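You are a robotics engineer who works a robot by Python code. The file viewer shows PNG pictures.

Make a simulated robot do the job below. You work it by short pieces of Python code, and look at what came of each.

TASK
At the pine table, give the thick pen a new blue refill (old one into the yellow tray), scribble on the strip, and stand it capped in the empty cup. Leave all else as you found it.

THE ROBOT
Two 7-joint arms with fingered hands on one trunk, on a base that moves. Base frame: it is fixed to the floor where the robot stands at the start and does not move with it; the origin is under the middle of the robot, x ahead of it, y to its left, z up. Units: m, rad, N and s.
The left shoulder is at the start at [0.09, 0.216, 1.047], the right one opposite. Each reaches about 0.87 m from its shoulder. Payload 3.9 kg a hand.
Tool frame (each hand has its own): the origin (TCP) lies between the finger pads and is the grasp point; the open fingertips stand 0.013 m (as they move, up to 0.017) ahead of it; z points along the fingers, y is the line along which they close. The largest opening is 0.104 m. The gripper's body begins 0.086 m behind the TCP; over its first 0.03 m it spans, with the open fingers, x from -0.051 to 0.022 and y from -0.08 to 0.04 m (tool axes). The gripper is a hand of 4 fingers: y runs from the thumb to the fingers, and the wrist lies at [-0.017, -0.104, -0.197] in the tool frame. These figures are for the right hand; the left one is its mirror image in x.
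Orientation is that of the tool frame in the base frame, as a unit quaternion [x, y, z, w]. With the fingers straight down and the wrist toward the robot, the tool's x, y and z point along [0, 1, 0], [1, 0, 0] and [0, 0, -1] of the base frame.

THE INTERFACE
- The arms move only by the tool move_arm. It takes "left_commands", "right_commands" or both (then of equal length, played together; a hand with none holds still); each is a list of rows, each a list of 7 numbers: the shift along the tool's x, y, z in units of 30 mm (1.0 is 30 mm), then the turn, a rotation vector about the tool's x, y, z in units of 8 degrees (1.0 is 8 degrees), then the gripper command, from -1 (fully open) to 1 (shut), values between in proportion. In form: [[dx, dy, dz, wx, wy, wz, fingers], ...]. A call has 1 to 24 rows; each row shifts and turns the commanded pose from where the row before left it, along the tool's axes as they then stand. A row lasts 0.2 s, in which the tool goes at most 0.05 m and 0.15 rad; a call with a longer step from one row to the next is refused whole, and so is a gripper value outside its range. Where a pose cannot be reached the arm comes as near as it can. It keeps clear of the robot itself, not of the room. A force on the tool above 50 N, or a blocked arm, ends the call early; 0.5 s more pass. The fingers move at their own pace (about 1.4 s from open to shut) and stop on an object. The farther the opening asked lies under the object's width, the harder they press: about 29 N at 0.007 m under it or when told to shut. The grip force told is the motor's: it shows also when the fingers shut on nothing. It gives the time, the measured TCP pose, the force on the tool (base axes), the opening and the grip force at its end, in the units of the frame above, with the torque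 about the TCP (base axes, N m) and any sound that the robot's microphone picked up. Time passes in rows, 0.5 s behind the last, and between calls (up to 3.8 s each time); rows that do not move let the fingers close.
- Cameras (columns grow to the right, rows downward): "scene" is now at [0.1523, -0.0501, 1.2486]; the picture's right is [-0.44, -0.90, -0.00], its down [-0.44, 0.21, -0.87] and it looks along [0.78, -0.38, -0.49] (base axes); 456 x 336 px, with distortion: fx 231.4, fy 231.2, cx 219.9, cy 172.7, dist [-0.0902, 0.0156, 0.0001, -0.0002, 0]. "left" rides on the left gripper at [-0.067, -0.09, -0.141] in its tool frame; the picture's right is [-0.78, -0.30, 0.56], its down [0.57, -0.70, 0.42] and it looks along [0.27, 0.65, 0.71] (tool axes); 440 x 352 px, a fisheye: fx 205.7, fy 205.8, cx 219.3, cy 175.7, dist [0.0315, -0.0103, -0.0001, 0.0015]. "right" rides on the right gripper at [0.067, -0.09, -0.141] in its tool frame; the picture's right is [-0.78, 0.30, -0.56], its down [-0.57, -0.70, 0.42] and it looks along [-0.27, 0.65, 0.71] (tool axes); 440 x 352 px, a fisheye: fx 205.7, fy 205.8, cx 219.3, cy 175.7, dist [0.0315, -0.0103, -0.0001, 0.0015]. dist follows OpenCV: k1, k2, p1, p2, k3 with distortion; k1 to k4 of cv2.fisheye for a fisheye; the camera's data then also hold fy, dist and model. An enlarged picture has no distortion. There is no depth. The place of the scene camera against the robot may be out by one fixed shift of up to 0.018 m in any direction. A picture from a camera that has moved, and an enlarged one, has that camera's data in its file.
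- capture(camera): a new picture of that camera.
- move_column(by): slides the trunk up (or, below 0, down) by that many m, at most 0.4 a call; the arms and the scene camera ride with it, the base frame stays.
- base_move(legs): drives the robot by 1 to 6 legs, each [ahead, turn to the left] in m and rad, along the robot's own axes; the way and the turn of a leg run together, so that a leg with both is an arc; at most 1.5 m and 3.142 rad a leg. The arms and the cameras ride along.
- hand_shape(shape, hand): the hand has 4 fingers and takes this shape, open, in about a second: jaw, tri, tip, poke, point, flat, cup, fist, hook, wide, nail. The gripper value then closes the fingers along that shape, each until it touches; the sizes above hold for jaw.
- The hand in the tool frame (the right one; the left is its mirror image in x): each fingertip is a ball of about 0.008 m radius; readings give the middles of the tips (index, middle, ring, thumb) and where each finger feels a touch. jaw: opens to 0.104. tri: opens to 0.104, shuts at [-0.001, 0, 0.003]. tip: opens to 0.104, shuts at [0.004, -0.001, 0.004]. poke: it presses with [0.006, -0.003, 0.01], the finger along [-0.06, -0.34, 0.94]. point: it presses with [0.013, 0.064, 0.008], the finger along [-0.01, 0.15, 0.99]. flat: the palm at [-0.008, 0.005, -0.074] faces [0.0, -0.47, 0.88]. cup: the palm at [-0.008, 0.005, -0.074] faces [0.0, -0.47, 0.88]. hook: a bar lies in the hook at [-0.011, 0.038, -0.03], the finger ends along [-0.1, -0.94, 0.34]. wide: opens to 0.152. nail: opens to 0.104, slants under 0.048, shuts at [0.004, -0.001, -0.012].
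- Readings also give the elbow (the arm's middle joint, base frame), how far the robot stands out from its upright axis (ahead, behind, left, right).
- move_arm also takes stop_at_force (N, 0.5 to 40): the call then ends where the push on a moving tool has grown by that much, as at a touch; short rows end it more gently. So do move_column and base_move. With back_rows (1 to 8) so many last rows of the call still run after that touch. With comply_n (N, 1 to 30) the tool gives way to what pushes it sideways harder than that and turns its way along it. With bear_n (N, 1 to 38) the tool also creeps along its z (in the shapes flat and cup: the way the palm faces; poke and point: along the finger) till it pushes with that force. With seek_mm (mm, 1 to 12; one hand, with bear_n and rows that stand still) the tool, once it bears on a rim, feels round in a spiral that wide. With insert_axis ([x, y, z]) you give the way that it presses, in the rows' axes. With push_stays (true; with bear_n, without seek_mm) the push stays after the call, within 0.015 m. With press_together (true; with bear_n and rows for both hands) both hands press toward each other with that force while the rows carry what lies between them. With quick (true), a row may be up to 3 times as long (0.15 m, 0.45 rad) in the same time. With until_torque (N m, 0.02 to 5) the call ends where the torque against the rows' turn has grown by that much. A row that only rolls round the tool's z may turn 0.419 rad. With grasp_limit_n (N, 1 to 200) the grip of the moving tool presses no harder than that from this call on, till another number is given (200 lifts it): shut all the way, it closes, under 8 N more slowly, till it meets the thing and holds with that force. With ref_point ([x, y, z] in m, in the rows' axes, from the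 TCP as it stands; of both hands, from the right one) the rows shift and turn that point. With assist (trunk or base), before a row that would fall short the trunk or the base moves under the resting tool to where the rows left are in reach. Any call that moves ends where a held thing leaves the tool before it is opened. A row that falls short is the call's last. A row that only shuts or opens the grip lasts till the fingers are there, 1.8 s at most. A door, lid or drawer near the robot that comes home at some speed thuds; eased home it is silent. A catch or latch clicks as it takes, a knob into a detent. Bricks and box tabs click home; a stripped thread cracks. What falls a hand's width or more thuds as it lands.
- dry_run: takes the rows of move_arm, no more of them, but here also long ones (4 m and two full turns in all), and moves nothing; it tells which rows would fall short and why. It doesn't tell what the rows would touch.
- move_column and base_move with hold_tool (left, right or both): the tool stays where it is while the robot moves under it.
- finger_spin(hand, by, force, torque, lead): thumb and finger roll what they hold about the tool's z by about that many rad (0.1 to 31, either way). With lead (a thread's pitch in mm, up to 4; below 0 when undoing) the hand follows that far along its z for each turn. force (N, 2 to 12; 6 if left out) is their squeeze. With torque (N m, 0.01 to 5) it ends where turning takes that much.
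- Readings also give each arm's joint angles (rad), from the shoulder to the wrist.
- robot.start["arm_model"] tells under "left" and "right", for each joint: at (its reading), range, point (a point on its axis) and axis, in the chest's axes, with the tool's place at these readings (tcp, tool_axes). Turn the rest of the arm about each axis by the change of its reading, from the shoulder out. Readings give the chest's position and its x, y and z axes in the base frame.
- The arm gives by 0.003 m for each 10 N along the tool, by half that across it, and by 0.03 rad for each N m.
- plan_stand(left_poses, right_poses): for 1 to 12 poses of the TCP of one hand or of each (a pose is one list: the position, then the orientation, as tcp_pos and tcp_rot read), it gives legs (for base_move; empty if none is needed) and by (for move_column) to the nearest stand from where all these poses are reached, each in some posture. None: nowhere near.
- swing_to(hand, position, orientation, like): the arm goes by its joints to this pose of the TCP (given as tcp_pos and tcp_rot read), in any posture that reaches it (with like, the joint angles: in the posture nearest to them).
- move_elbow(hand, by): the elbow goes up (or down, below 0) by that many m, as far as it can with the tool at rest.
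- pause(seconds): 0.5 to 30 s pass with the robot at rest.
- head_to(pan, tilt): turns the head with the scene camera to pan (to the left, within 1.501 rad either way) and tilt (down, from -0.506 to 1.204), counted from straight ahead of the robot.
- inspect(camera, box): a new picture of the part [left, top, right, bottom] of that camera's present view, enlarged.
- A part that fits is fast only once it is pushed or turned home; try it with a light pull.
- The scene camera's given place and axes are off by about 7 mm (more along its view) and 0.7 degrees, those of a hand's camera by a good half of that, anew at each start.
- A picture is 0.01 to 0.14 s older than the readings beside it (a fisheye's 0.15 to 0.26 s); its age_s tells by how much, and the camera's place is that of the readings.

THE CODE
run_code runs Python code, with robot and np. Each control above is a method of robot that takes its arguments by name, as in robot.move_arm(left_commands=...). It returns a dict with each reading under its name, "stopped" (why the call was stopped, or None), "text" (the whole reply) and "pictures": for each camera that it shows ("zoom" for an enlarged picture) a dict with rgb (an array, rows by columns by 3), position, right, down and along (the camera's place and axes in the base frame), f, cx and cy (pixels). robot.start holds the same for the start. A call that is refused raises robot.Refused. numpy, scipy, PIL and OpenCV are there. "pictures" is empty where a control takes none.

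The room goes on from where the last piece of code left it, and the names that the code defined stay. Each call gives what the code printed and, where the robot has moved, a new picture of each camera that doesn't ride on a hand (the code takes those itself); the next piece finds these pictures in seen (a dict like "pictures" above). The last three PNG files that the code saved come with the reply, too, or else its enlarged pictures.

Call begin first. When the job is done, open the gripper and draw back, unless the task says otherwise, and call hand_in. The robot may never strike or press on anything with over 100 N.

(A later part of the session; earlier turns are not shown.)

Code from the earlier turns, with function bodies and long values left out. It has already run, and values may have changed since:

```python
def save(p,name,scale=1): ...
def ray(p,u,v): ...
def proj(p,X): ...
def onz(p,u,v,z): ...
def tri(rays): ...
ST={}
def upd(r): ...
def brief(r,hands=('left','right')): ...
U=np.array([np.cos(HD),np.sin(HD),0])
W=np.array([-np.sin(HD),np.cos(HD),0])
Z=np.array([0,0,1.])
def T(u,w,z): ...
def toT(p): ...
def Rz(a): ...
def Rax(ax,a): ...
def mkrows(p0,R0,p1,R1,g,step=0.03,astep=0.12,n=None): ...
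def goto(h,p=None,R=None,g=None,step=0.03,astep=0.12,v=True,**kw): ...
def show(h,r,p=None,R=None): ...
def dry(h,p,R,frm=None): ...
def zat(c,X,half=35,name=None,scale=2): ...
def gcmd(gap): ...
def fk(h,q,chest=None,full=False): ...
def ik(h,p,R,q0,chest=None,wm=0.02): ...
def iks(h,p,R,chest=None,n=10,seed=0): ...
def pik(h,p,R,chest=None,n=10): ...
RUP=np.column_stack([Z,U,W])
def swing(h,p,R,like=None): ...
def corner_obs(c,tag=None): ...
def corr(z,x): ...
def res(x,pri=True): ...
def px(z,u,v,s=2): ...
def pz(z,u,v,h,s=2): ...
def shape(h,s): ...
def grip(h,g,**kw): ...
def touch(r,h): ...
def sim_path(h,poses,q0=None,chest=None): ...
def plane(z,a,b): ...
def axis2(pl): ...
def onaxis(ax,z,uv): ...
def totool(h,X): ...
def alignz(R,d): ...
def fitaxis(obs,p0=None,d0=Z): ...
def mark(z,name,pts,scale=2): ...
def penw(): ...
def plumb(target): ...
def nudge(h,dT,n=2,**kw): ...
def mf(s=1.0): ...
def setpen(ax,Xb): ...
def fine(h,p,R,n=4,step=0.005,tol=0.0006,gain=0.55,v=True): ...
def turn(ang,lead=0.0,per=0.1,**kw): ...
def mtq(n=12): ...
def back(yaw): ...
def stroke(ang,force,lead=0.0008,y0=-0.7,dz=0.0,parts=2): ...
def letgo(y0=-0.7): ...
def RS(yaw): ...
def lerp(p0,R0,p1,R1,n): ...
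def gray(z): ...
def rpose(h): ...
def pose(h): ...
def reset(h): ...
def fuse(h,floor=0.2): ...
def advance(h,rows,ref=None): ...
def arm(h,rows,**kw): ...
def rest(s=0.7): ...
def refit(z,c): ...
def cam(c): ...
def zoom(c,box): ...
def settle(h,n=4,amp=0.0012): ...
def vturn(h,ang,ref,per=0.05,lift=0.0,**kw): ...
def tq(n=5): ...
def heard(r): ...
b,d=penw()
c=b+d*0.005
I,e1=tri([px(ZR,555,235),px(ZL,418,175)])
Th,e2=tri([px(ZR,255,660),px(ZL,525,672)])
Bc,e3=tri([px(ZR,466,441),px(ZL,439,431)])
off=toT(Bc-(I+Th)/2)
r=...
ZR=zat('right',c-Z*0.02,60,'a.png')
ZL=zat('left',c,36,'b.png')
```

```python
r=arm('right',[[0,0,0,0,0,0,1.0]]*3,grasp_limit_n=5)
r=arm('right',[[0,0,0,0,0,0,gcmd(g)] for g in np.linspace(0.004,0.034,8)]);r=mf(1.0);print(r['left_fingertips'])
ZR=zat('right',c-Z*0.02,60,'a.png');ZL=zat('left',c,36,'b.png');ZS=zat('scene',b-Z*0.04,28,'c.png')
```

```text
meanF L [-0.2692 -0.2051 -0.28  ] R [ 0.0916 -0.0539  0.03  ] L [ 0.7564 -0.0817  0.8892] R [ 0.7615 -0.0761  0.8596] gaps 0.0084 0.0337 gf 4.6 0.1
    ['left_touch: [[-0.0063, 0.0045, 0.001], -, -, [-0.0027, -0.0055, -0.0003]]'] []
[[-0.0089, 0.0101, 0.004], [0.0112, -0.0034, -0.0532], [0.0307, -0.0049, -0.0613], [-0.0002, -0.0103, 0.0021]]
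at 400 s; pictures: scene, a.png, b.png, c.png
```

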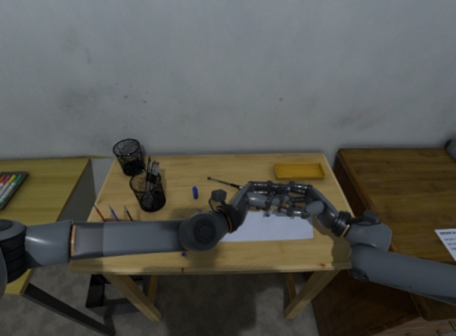

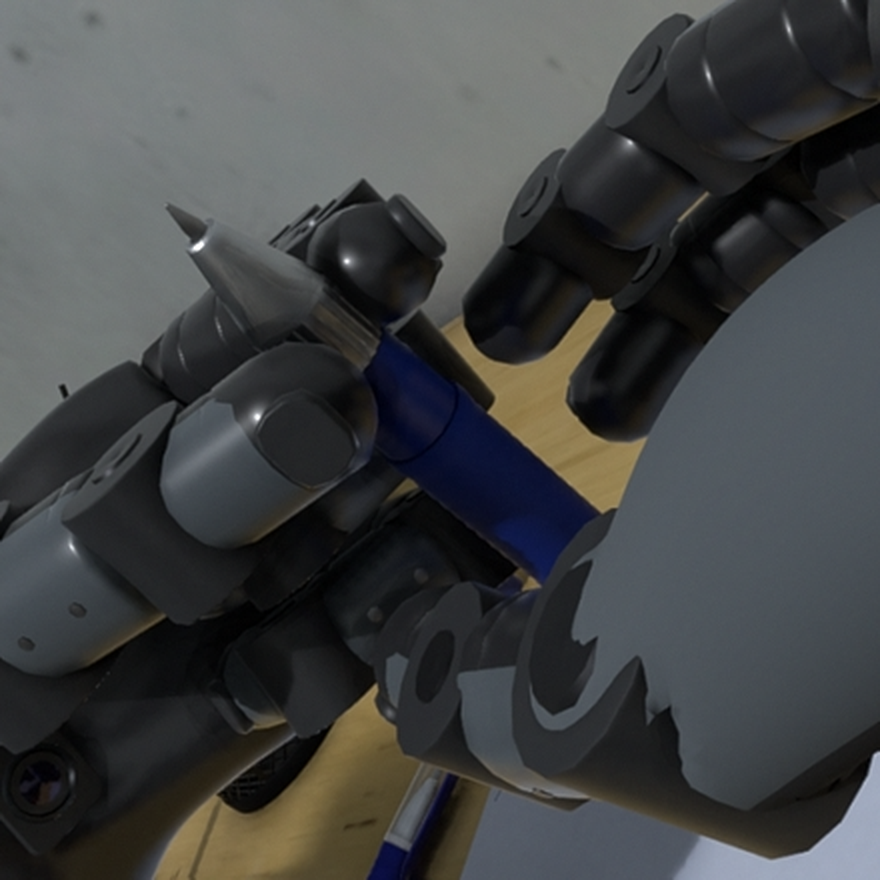

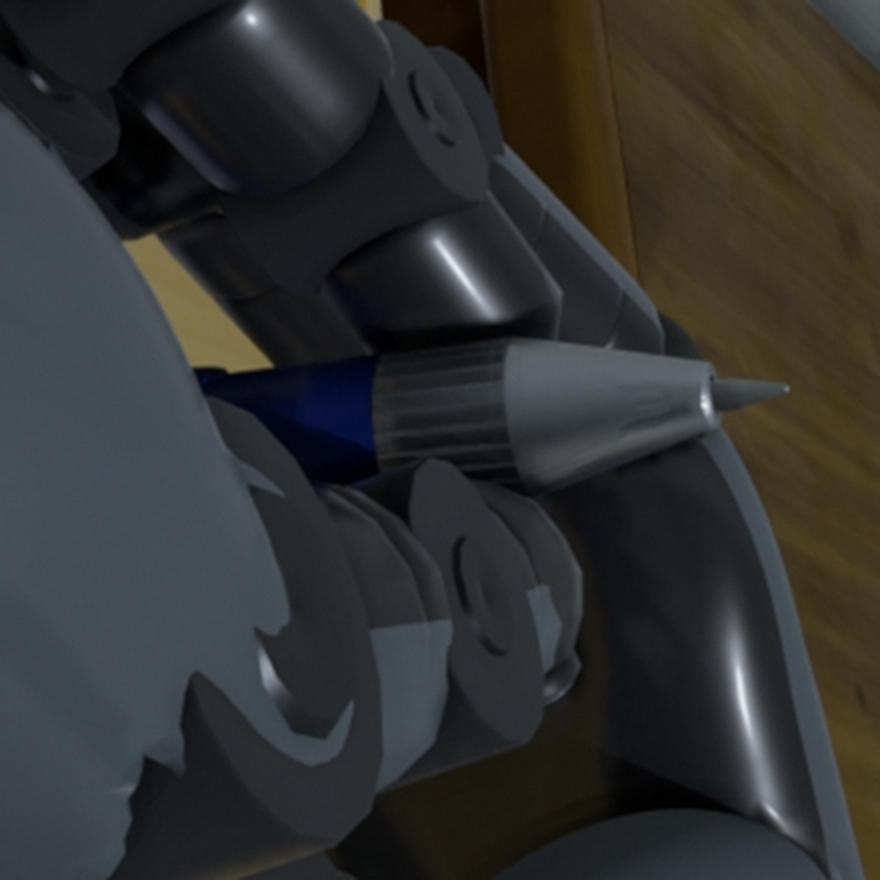

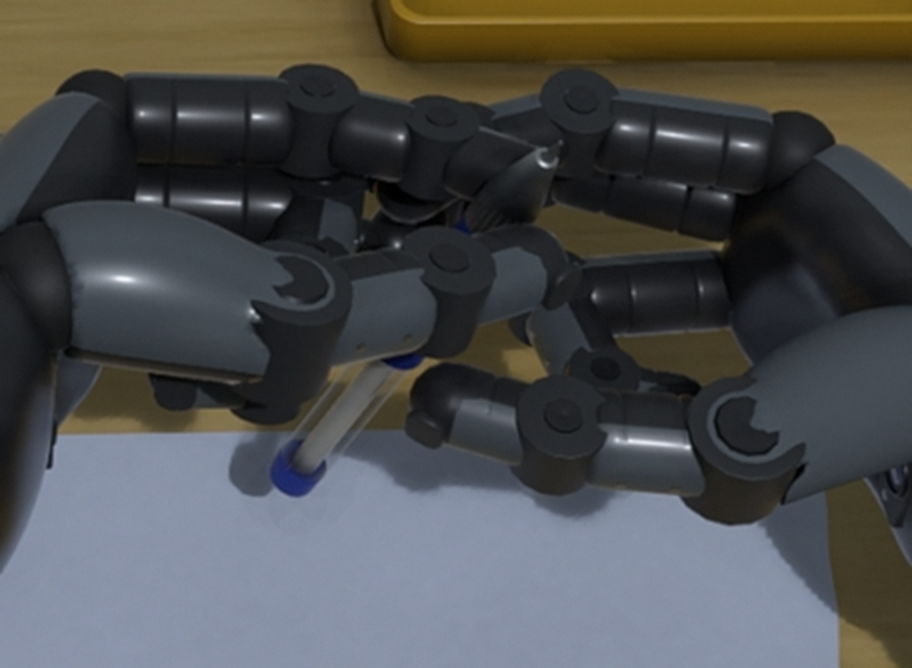

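```python
goto('right',T(0.76,-0.17,0.87),RUP,step=0.03,v=False)
r=shape('right','hook');print(touch(r,'left'),r['left_finger_gap'])
ims=[]
for g in(0.3,1.0):
    r=arm('right',[[0,0,0,0,0,0,g]],grasp_limit_n=15);r=rest(0.5);print(g,r['right_fingertips'],r['right_finger_gap'],r['right_grip_force'],touch(r,'left'),r['left_finger_gap'],r['left_grip_force'])
    ims.append(zat('scene',T(0.76,-0.21,0.87),35)['rgb'])
save(np.vstack(ims),'a.png',1.5);zat('right',T(0.78,-0.21,0.87),80,'b.png');zat('left',T(0.78,-0.21,0.87),50,'c.png');
```

```text
right hook [[0.0104, 0.0353, -0.0161], [-0.0109, 0.0378, -0.0091], [-0.0331, 0.0346, -0.0136], [0.0495, 0.0482, -0.0424]] 0.0401
['left_touch: [[-0.0074, 0.005, 0.0016], -, -, [-0.0031, -0.0053, 0.001]]'] 0.0077
0.3 [[0.0089, 0.009, -0.0381], [-0.0113, 0.0093, -0.0348], [-0.0316, 0.005, -0.0382], [0.0504, 0.0476, -0.041]] 0.0141 0.1 ['left_touch: [[-0.0059, 0.0059, 0.001], -, -, [-0.0024, -0.0066, 0.0002]]'] 0.0077 4.6
1.0 [[0.0092, 0.0027, -0.0522], [-0.0107, 0.0019, -0.0487], [-0.03, -0.0008, -0.0529], [0.0398, 0.0521, -0.0439]] 0.0017 15.1 ['left_touch: [[-0.0062, 0.005, 0.0008], -, -, [-0.0036, -0.0062, 0.0006]]'] 0.0077 4.7
at 407 s; pictures: scene, a.png, b.png, c.png
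```

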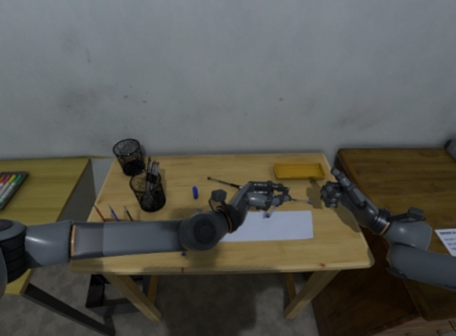

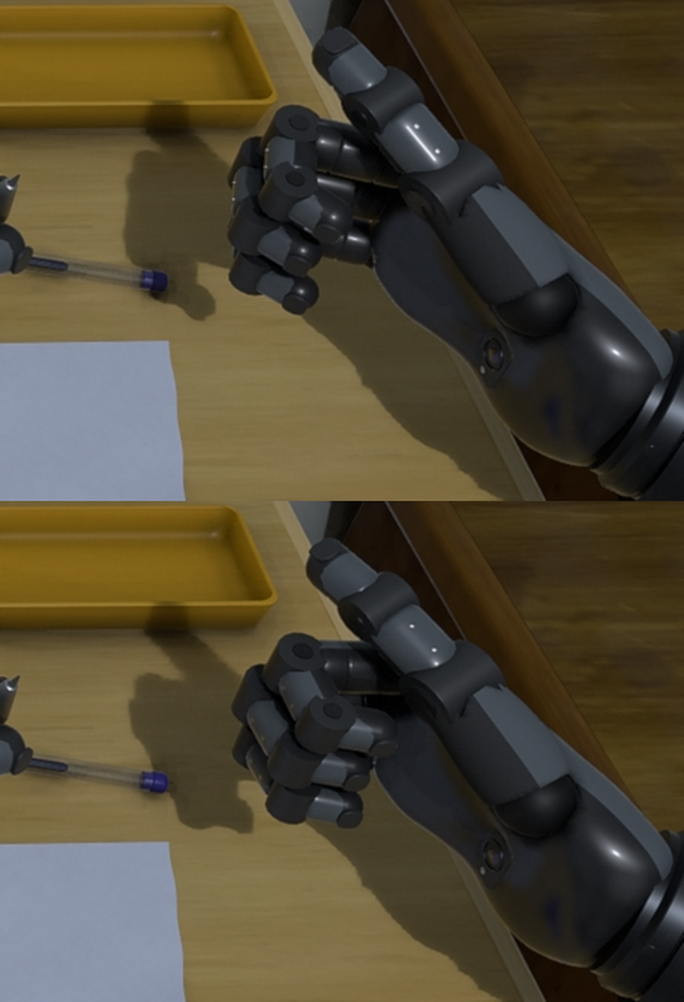

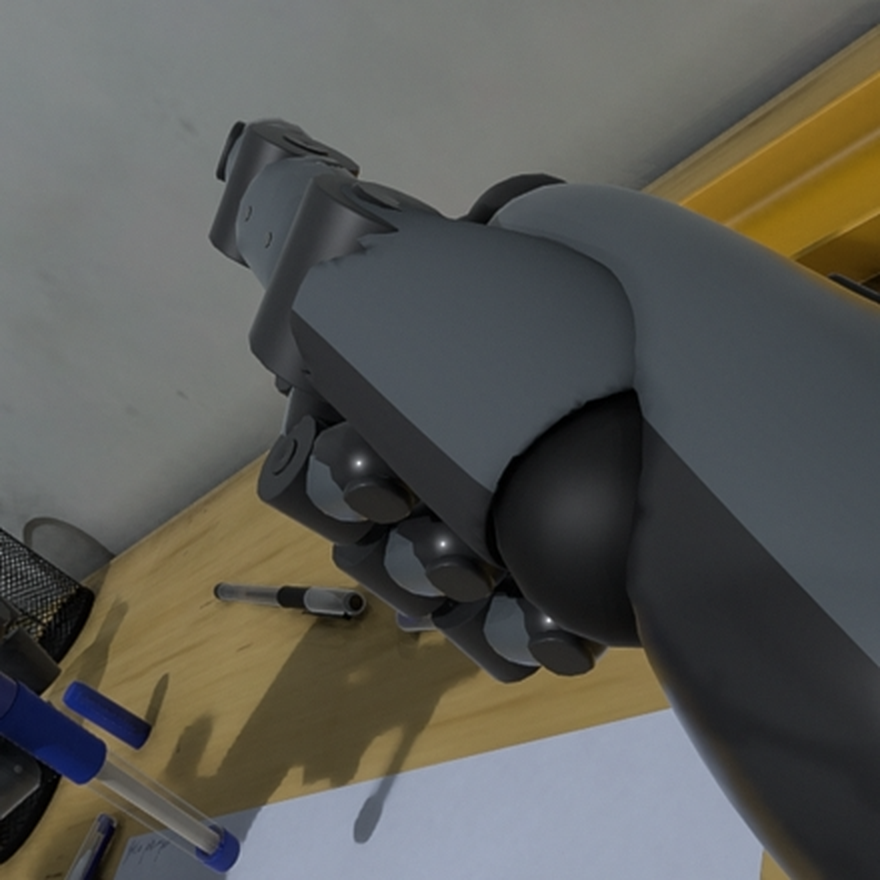

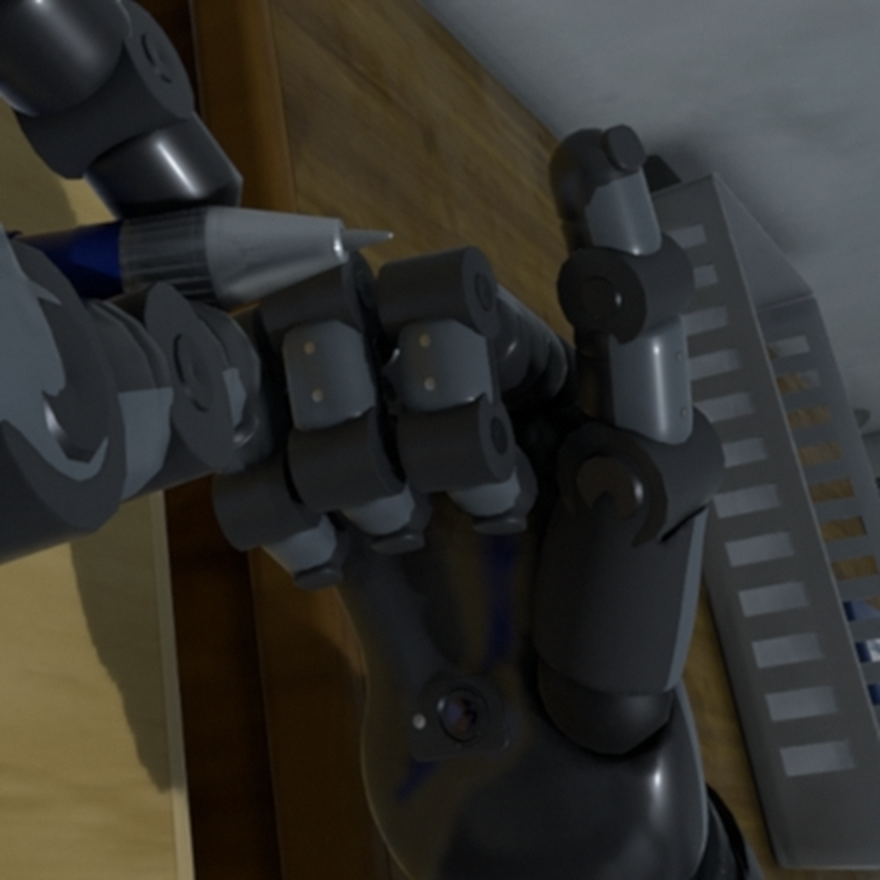

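```python
shape('right','tri');arm('right',[[0,0,0,0,0,0,gcmd(0.03)]])
pl,Rl=pose('left');SIDE=np.array([-0.0047,-0.0005,0.0008]);c=pl+Rl@SIDE
R2=Rax(U,-0.22)@Rl;print(toT(Rax(U,-0.22)@T(0,-0.22,0.975)))
c2=T(0.757,-0.069,0.93)
goto('left',c2-R2@SIDE,R2,step=0.006,astep=0.03)
goto('right',T(0.76,-0.105,0.892),RUP,step=0.015,v=False);r=rest(1);print(touch(r,'left'))
ZR=zat('right',c2-Z*0.02,60,'a.png');ZL=zat('left',c2,36,'b.png');ZS=zat('scene',c2-Z*0.045,28,'c.png')
```

```text
right tri [[0.012, 0.0521, 0.0056], [-0.0106, 0.0564, 0.0039], [-0.0296, -0.0072, -0.0538], [0.0087, -0.0534, 0.0034]] 0.0961
[-0.     -0.0019  0.9995]
left T=[ 0.7561 -0.0692  0.9253] F=[ 1.0127  0.4409 -0.1   ] tq=[ 0.    0.   -0.03] gap=0.0077 gf=4.9 err=[ 0. -0.  0.]mm 0.000rad stopped: None
    ["left joints allow a turn about the tool's z of: [2.618, -6.283]", 'left_touch: [[-0.0067, 0.0044, 0.0008], -, -, [-0.0026, -0.0065, 0.0007]]']
['left_touch: [[-0.0064, 0.0042, 0.0013], -, -, [-0.0028, -0.006, 0.0011]]']
at 414 s; pictures: scene, a.png, b.png, c.png
```

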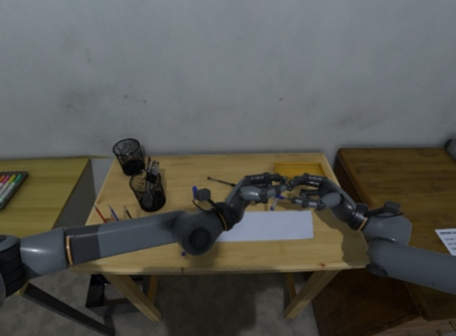

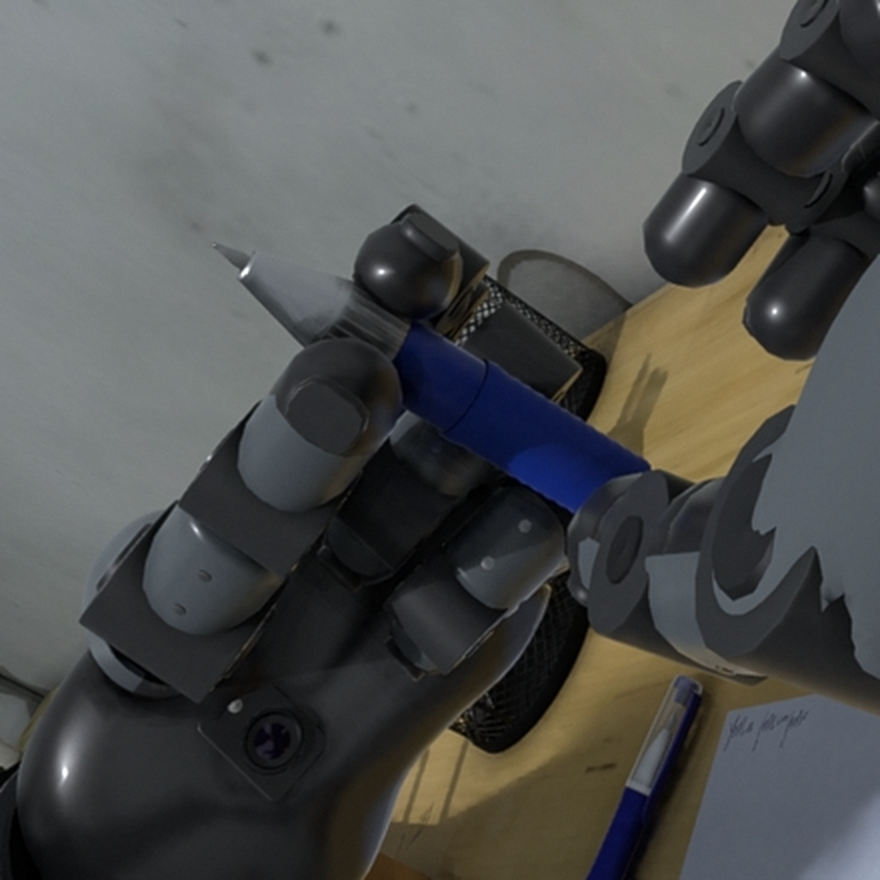

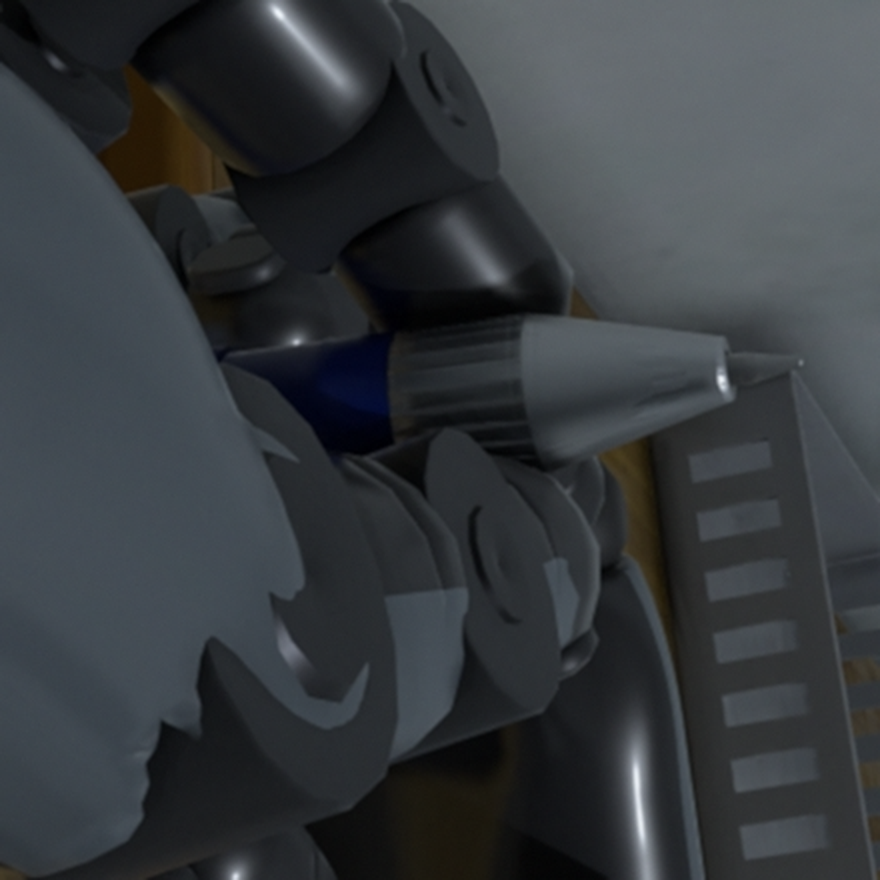

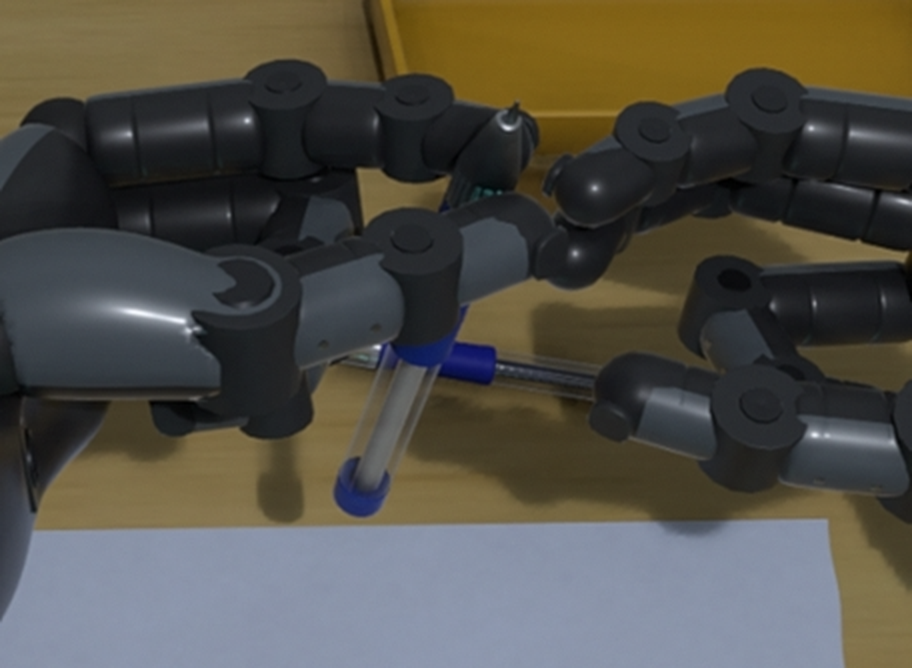

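```python
ax=fitaxis([(ZR,(214,245),1),(ZR,(465,396),1),(ZR,(610,488),1),(ZL,(803,363),1),(ZL,(533,390),1),(ZS,(517,105),0.4),(ZS,(362,487),0.4)],p0=c2)
Xt=(onaxis(ax,ZR,(214,245))+onaxis(ax,ZL,(803,363)))/2;print('tip',toT(Xt),'step',toT(onaxis(ax,ZR,(465,396))),'band',toT(Xt-ax[1]*0.024),totool('left',Xt-ax[1]*0.024))
step=onaxis(ax,ZR,(465,396));d=ax[1]
a=np.cross(Z,d);RR=Rax(a,np.arcsin(np.linalg.norm(a)))@RUP
RG=np.array([0.0195,-0.002,0.0015])
PR=step-RR@RG
goto('right',PR-RR[:,2]*0.02,RR,step=0.008,astep=0.04,v=False);goto('right',PR,RR,step=0.005);rest(0.8)
pts=[step,step-d*0.0195,Xt]
ZR=zat('right',step-d*0.01,45);ZS=zat('scene',c2-Z*0.045,28);mark(ZR,'a.png',pts);mark(ZS,'b.png',pts)
```

```text
axis [ 0.7565 -0.0669  0.93  ] [-0.0472 -0.062   0.997 ] res mm [ 0.16 -0.19  0.19 -0.22  0.47 -0.35 -0.12]
tip [ 0.7553 -0.0685  0.9561] step [ 0.7574 -0.0657  0.9115] band [ 0.7564 -0.067   0.9322] [-0.0069 -0.0019 -0.0007]
right T=[ 0.7603 -0.066   0.892 ] F=[ 1.0431 -0.2864 -0.3   ] tq=[-0.0095 -0.0031  0.    ] gap=0.0301 gf=0.0 err=[-0.  0.  0.]mm 0.000rad stopped: None
    ["right joints allow a turn about the tool's z of: [0.873, -5.934]"]
at 417 s; pictures: scene, a.png, b.png
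```

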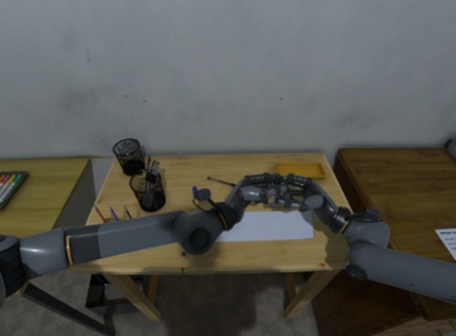

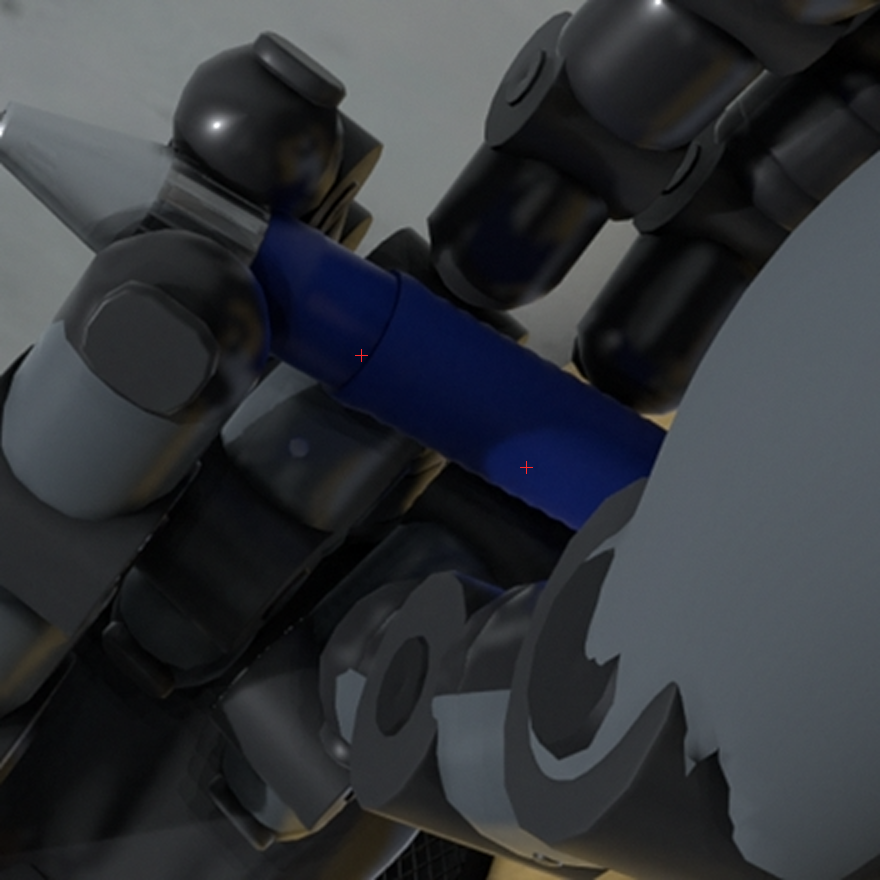

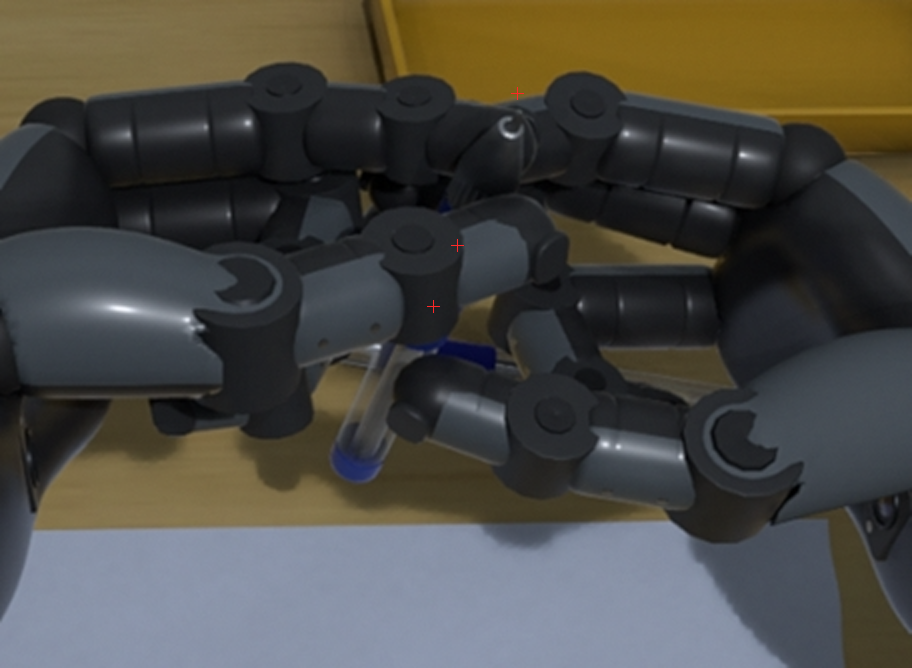

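```python
r=mf(0.5);print(r['left_fingertips'],r['right_fingertips'])
ZR=zat('right',step,60);ZS=zat('scene',c2-Z*0.045,28);ZL=zat('left',c2,36);mark(ZR,'a.png',pts);mark(ZL,'b.png',pts);mark(ZS,'c.png',pts)
```

```text
meanF L [ 0.0409 -0.0918 -0.17  ] R [0.0607 0.3256 0.12  ] L [ 0.7562 -0.0693  0.9253] R [ 0.7604 -0.066   0.8921] gaps 0.0034 0.0301 gf 4.1 0.0
    ['left_touch: [[-0.0061, 0.0052, 0.0013], -, -, [-0.0029, -0.0058, -0.0003]]'] []
[[-0.0079, 0.0097, 0.0044], [0.0112, -0.0034, -0.0532], [0.0307, -0.0049, -0.0613], [0.0003, -0.0109, 0.0029]] [[0.009, 0.0235, 0.0034], [-0.0117, 0.0228, 0.0041], [-0.0296, -0.0072, -0.0538], [0.0001, -0.0232, 0.0027]]
at 418 s; pictures: scene, a.png, b.png, c.png
```

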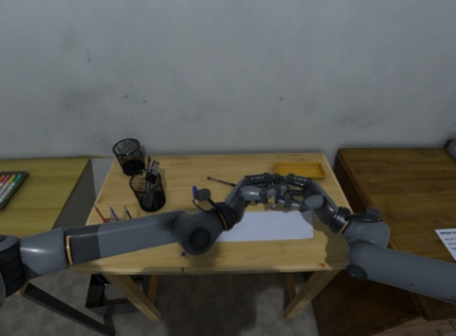

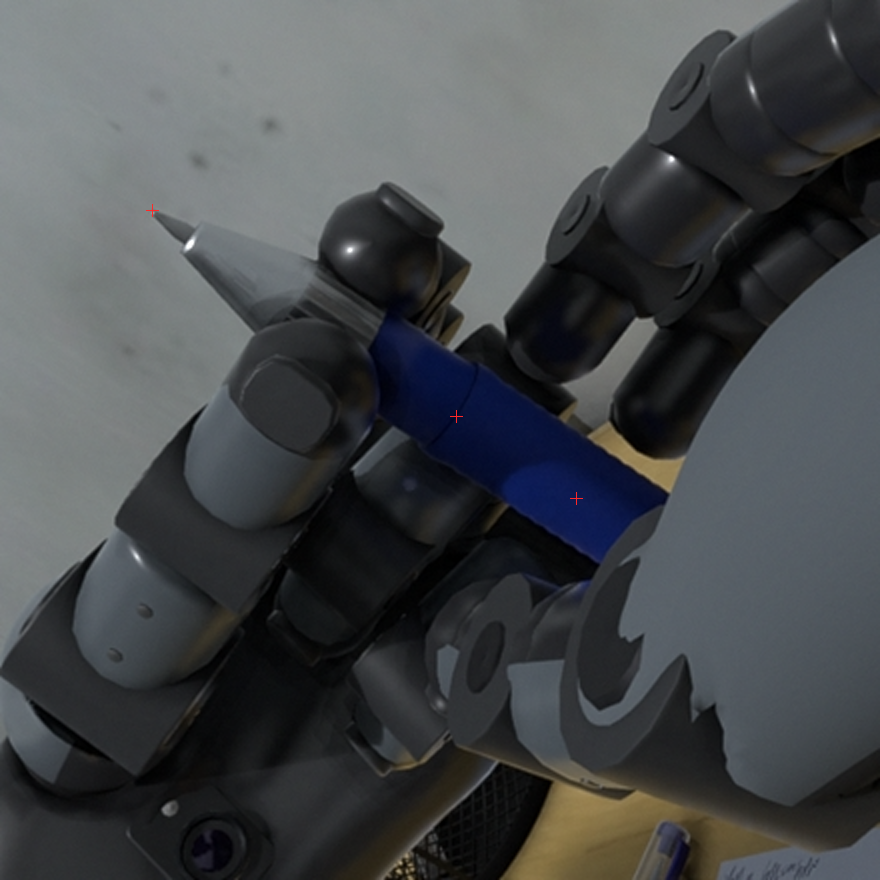

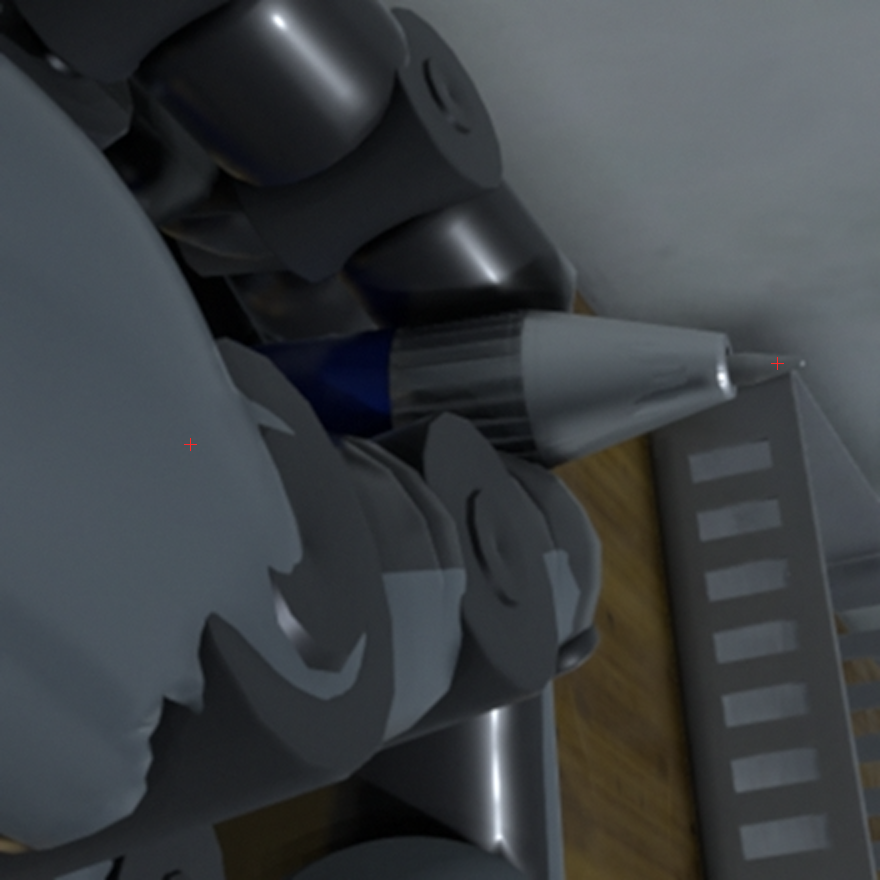

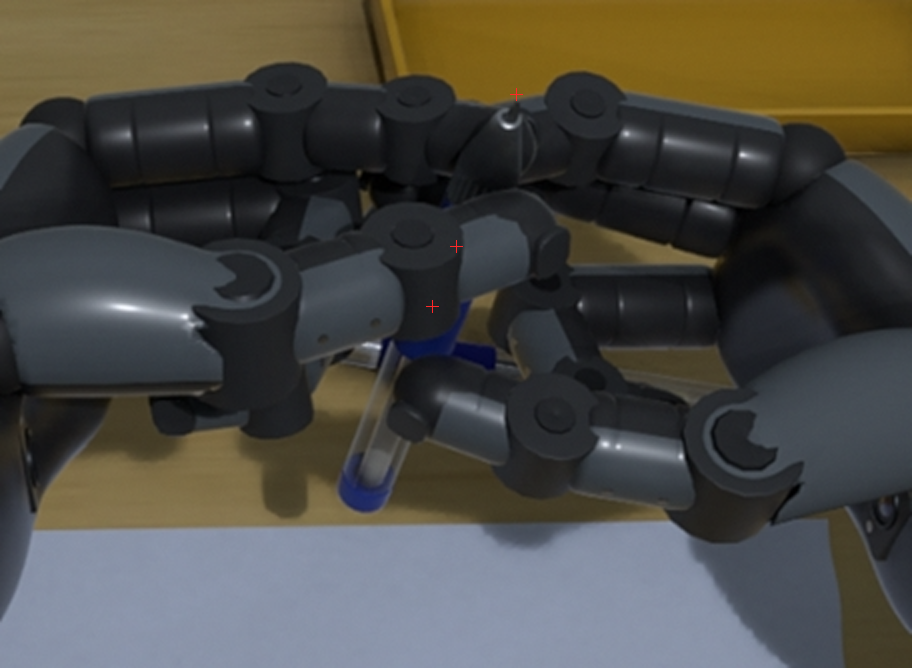

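```python
nudge('right',(0.0008,0,0),n=1)
r=arm('right',[[0,0,0,0,0,0,1.0]],grasp_limit_n=10);r=mf(0.8);print(r['right_fingertips'])
r=arm('right',[[0,0,0,0,0,0,1.0]],grasp_limit_n=22);r=mf(1.0);print(r['right_fingertips'])
r=arm('left',[[0,0,0,0,0,0,gcmd(g)] for g in np.linspace(0.006,0.028,6)]);r=mf(1.0);print(r['right_fingertips'])
ZR=zat('right',c2,36,'a.png');ZL=zat('left',c2,36,'b.png');ZS=zat('scene',c2-Z*0.045,28,'c.png')
```

```text
meanF L [ 0.3472 -0.3485  0.06  ] R [-0.3374  0.5413 -0.36  ] L [ 0.7562 -0.0693  0.9253] R [ 0.7615 -0.0661  0.8923] gaps 0.0052 0.0074 gf 4.5 10.3
    ['left_touch: [[-0.0067, 0.0044, 0.0025], -, -, [-0.0019, -0.005, -0.001]]'] ['right_touch: [[0.0082, 0.0027, 0.0015], [-0.011, 0.003, 0.0003], -, [-0.0001, -0.0094, -0.0009]]']
[[0.0072, 0.0088, 0.0037], [-0.0108, 0.0086, 0.0026], [-0.0297, -0.0062, -0.0618], [-0.0001, -0.014, 0.0024]]
meanF L [ 0.5976 -0.0232 -0.11  ] R [-0.7075  0.4819 -0.2   ] L [ 0.7562 -0.0693  0.9253] R [ 0.7615 -0.0661  0.8923] gaps 0.0051 0.0052 gf 4.5 22.0
    ['left_touch: [[-0.0053, 0.0034, 0.0013], -, -, [-0.0024, -0.0047, -0.0021]]'] ['right_touch: [[0.0084, 0.0033, 0.001], [-0.0112, 0.0032, -0.0004], -, [-0.0003, -0.0081, -0.001]]']
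[[0.0068, 0.008, 0.0021], [-0.0112, 0.0076, 0.0026], [-0.0292, -0.0042, -0.0637], [0.0, -0.012, 0.0016]]
meanF L [-0.0346  0.1044  0.16  ] R [-0.013 -0.215 -0.03 ] L [ 0.7562 -0.0693  0.9253] R [ 0.7615 -0.0661  0.8923] gaps 0.026 0.0047 gf 0.0 22.0
    [] ['right_touch: [[0.0083, 0.004, 0.0015], [-0.0111, 0.0024, -0.0009], -, [0.0008, -0.0071, -0.0007]]']
[[0.0067, 0.0079, 0.0039], [-0.0112, 0.0076, 0.0026], [-0.0292, -0.0042, -0.0637], [0.0, -0.012, 0.0016]]
at 425 s; pictures: scene, a.png, b.png, c.png
```

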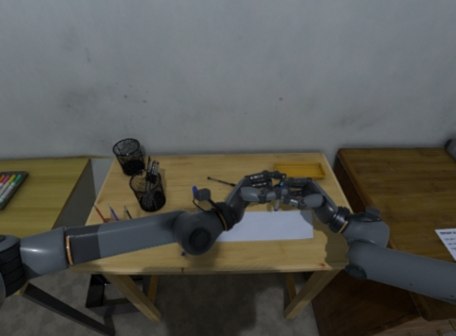

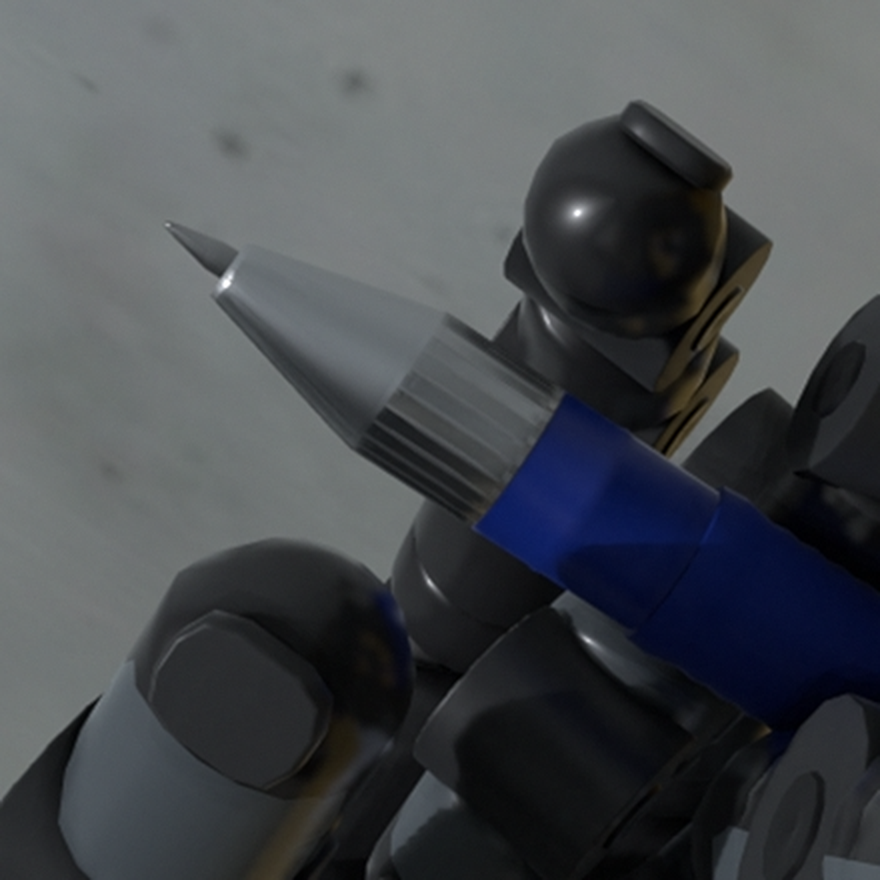

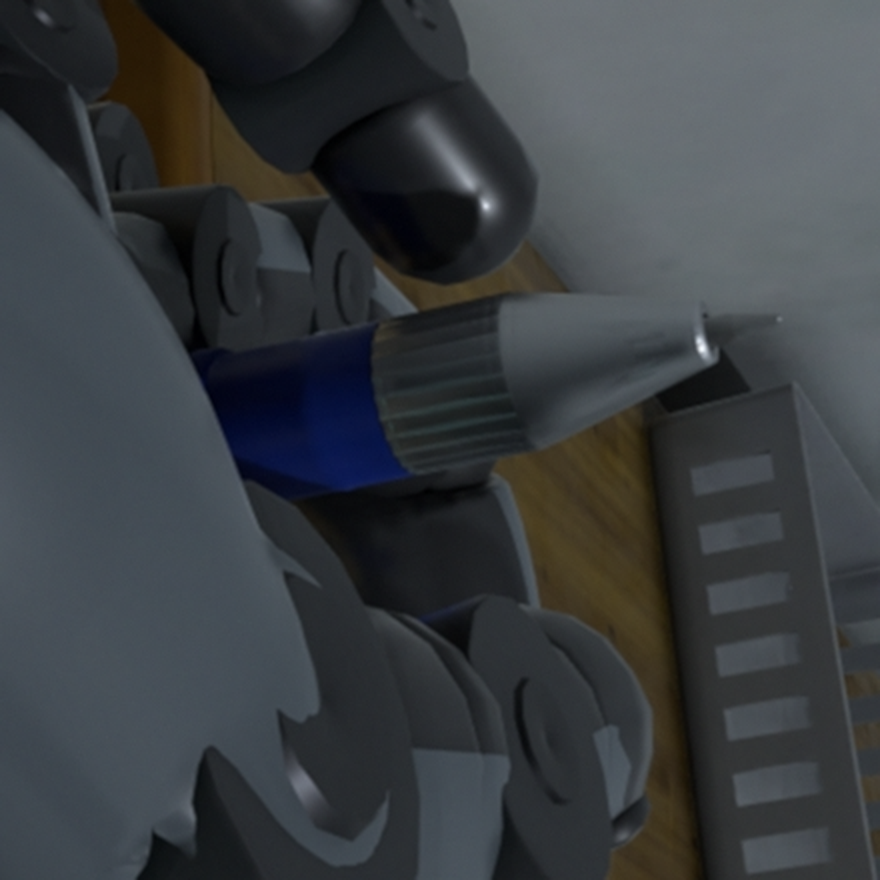

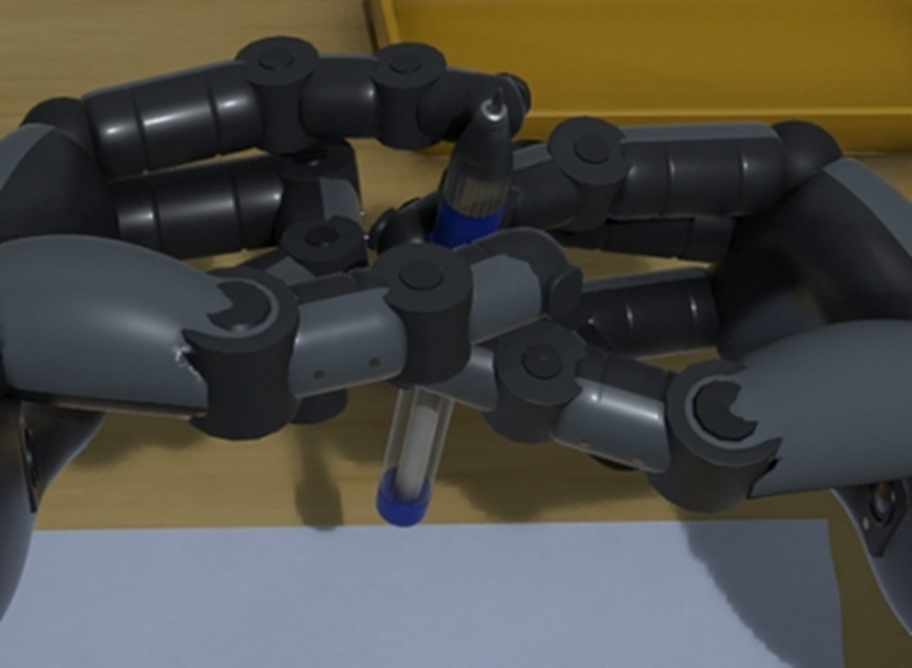

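```python
ax=fitaxis([(ZR,(166,223),1),(ZR,(520,460),1),(ZR,(676,560.5),1),(ZL,(781,319),1),(ZL,(394.5,398.5),1),(ZS,(500,88),0.3),(ZS,(404,503),0.3)],p0=c2)
setpen(ax,(onaxis(ax,ZR,(520,460))+onaxis(ax,ZL,(394.5,398.5)))/2)
print(totool('left',penw()[0]+penw()[1]*0.005))
goto('left',pose('left')[0]+W*0.03,None,step=0.01,v=False)
WB=T(0.757,-0.069,0.915)
PRW,RRW=plumb(WB);goto('right',PRW,RRW,step=0.004,astep=0.02);rest(0.5)
b,d=penw();c=b+d*0.005;SIDE=np.array([-0.0045,-0.0005,0.001]);Y0=-0.2
goto('left',c-RS(Y0)@SIDE+W*0.025,RS(Y0),step=0.01,astep=0.08,v=False);goto('left',c-RS(Y0)@SIDE,RS(Y0),step=0.006);rest(1)
pts=[b,b+d*0.0104,b+d*0.0292]
ZR=zat('right',c,36);ZL=zat('left',c,36)
mark(ZR,'a.png',pts);mark(ZL,'b.png',pts);print(ST['left_fingertips'],toT(np.array(ST['left_elbow'])))
```

```text
axis [ 0.7589 -0.0672  0.93  ] [-0.006   0.0242  0.9997] res mm [-0.11  0.13  0.01 -0.15  0.2  -0.01 -0.13]
PEN {'base': array([ 0.0343, -0.001 ,  0.0009]), 'd': array([0.9955, 0.0403, 0.0857])} at x=0: [ 0.     -0.0023 -0.0021]
[-0.007   0.0007 -0.0007]
right T=[ 0.7593 -0.067   0.8808] F=[-0.6959 -0.1253 -0.5   ] tq=[ 0.0252 -0.0759  0.    ] gap=0.0047 gf=22.4 err=[0. 0. 0.]mm 0.000rad stopped: None
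    ["right joints allow a turn about the tool's z of: [0.873, -2.094]", 'right_touch: [[0.0082, 0.0038, 0.0014], [-0.0108, 0.0013, 0.0], -, [-0.0005, -0.0067, -0.0013]]']
left T=[ 0.7565 -0.068   0.9154] F=[ 0.3791 -0.1904  0.    ] tq=[-0.0063 -0.0126 -0.02  ] gap=0.026 gf=0.0 err=[ 0. -0.  0.]mm 0.000rad stopped: None
    ["left joints allow a turn about the tool's z of: [2.793, -3.142]"]
[[-0.0095, 0.0212, 0.0047], [0.0111, -0.0035, -0.0461], [0.0294, -0.0069, -0.0532], [0.0004, -0.0227, 0.003]] [0.5887 0.4438 1.0661]
at 432 s; pictures: scene, a.png, b.png
```

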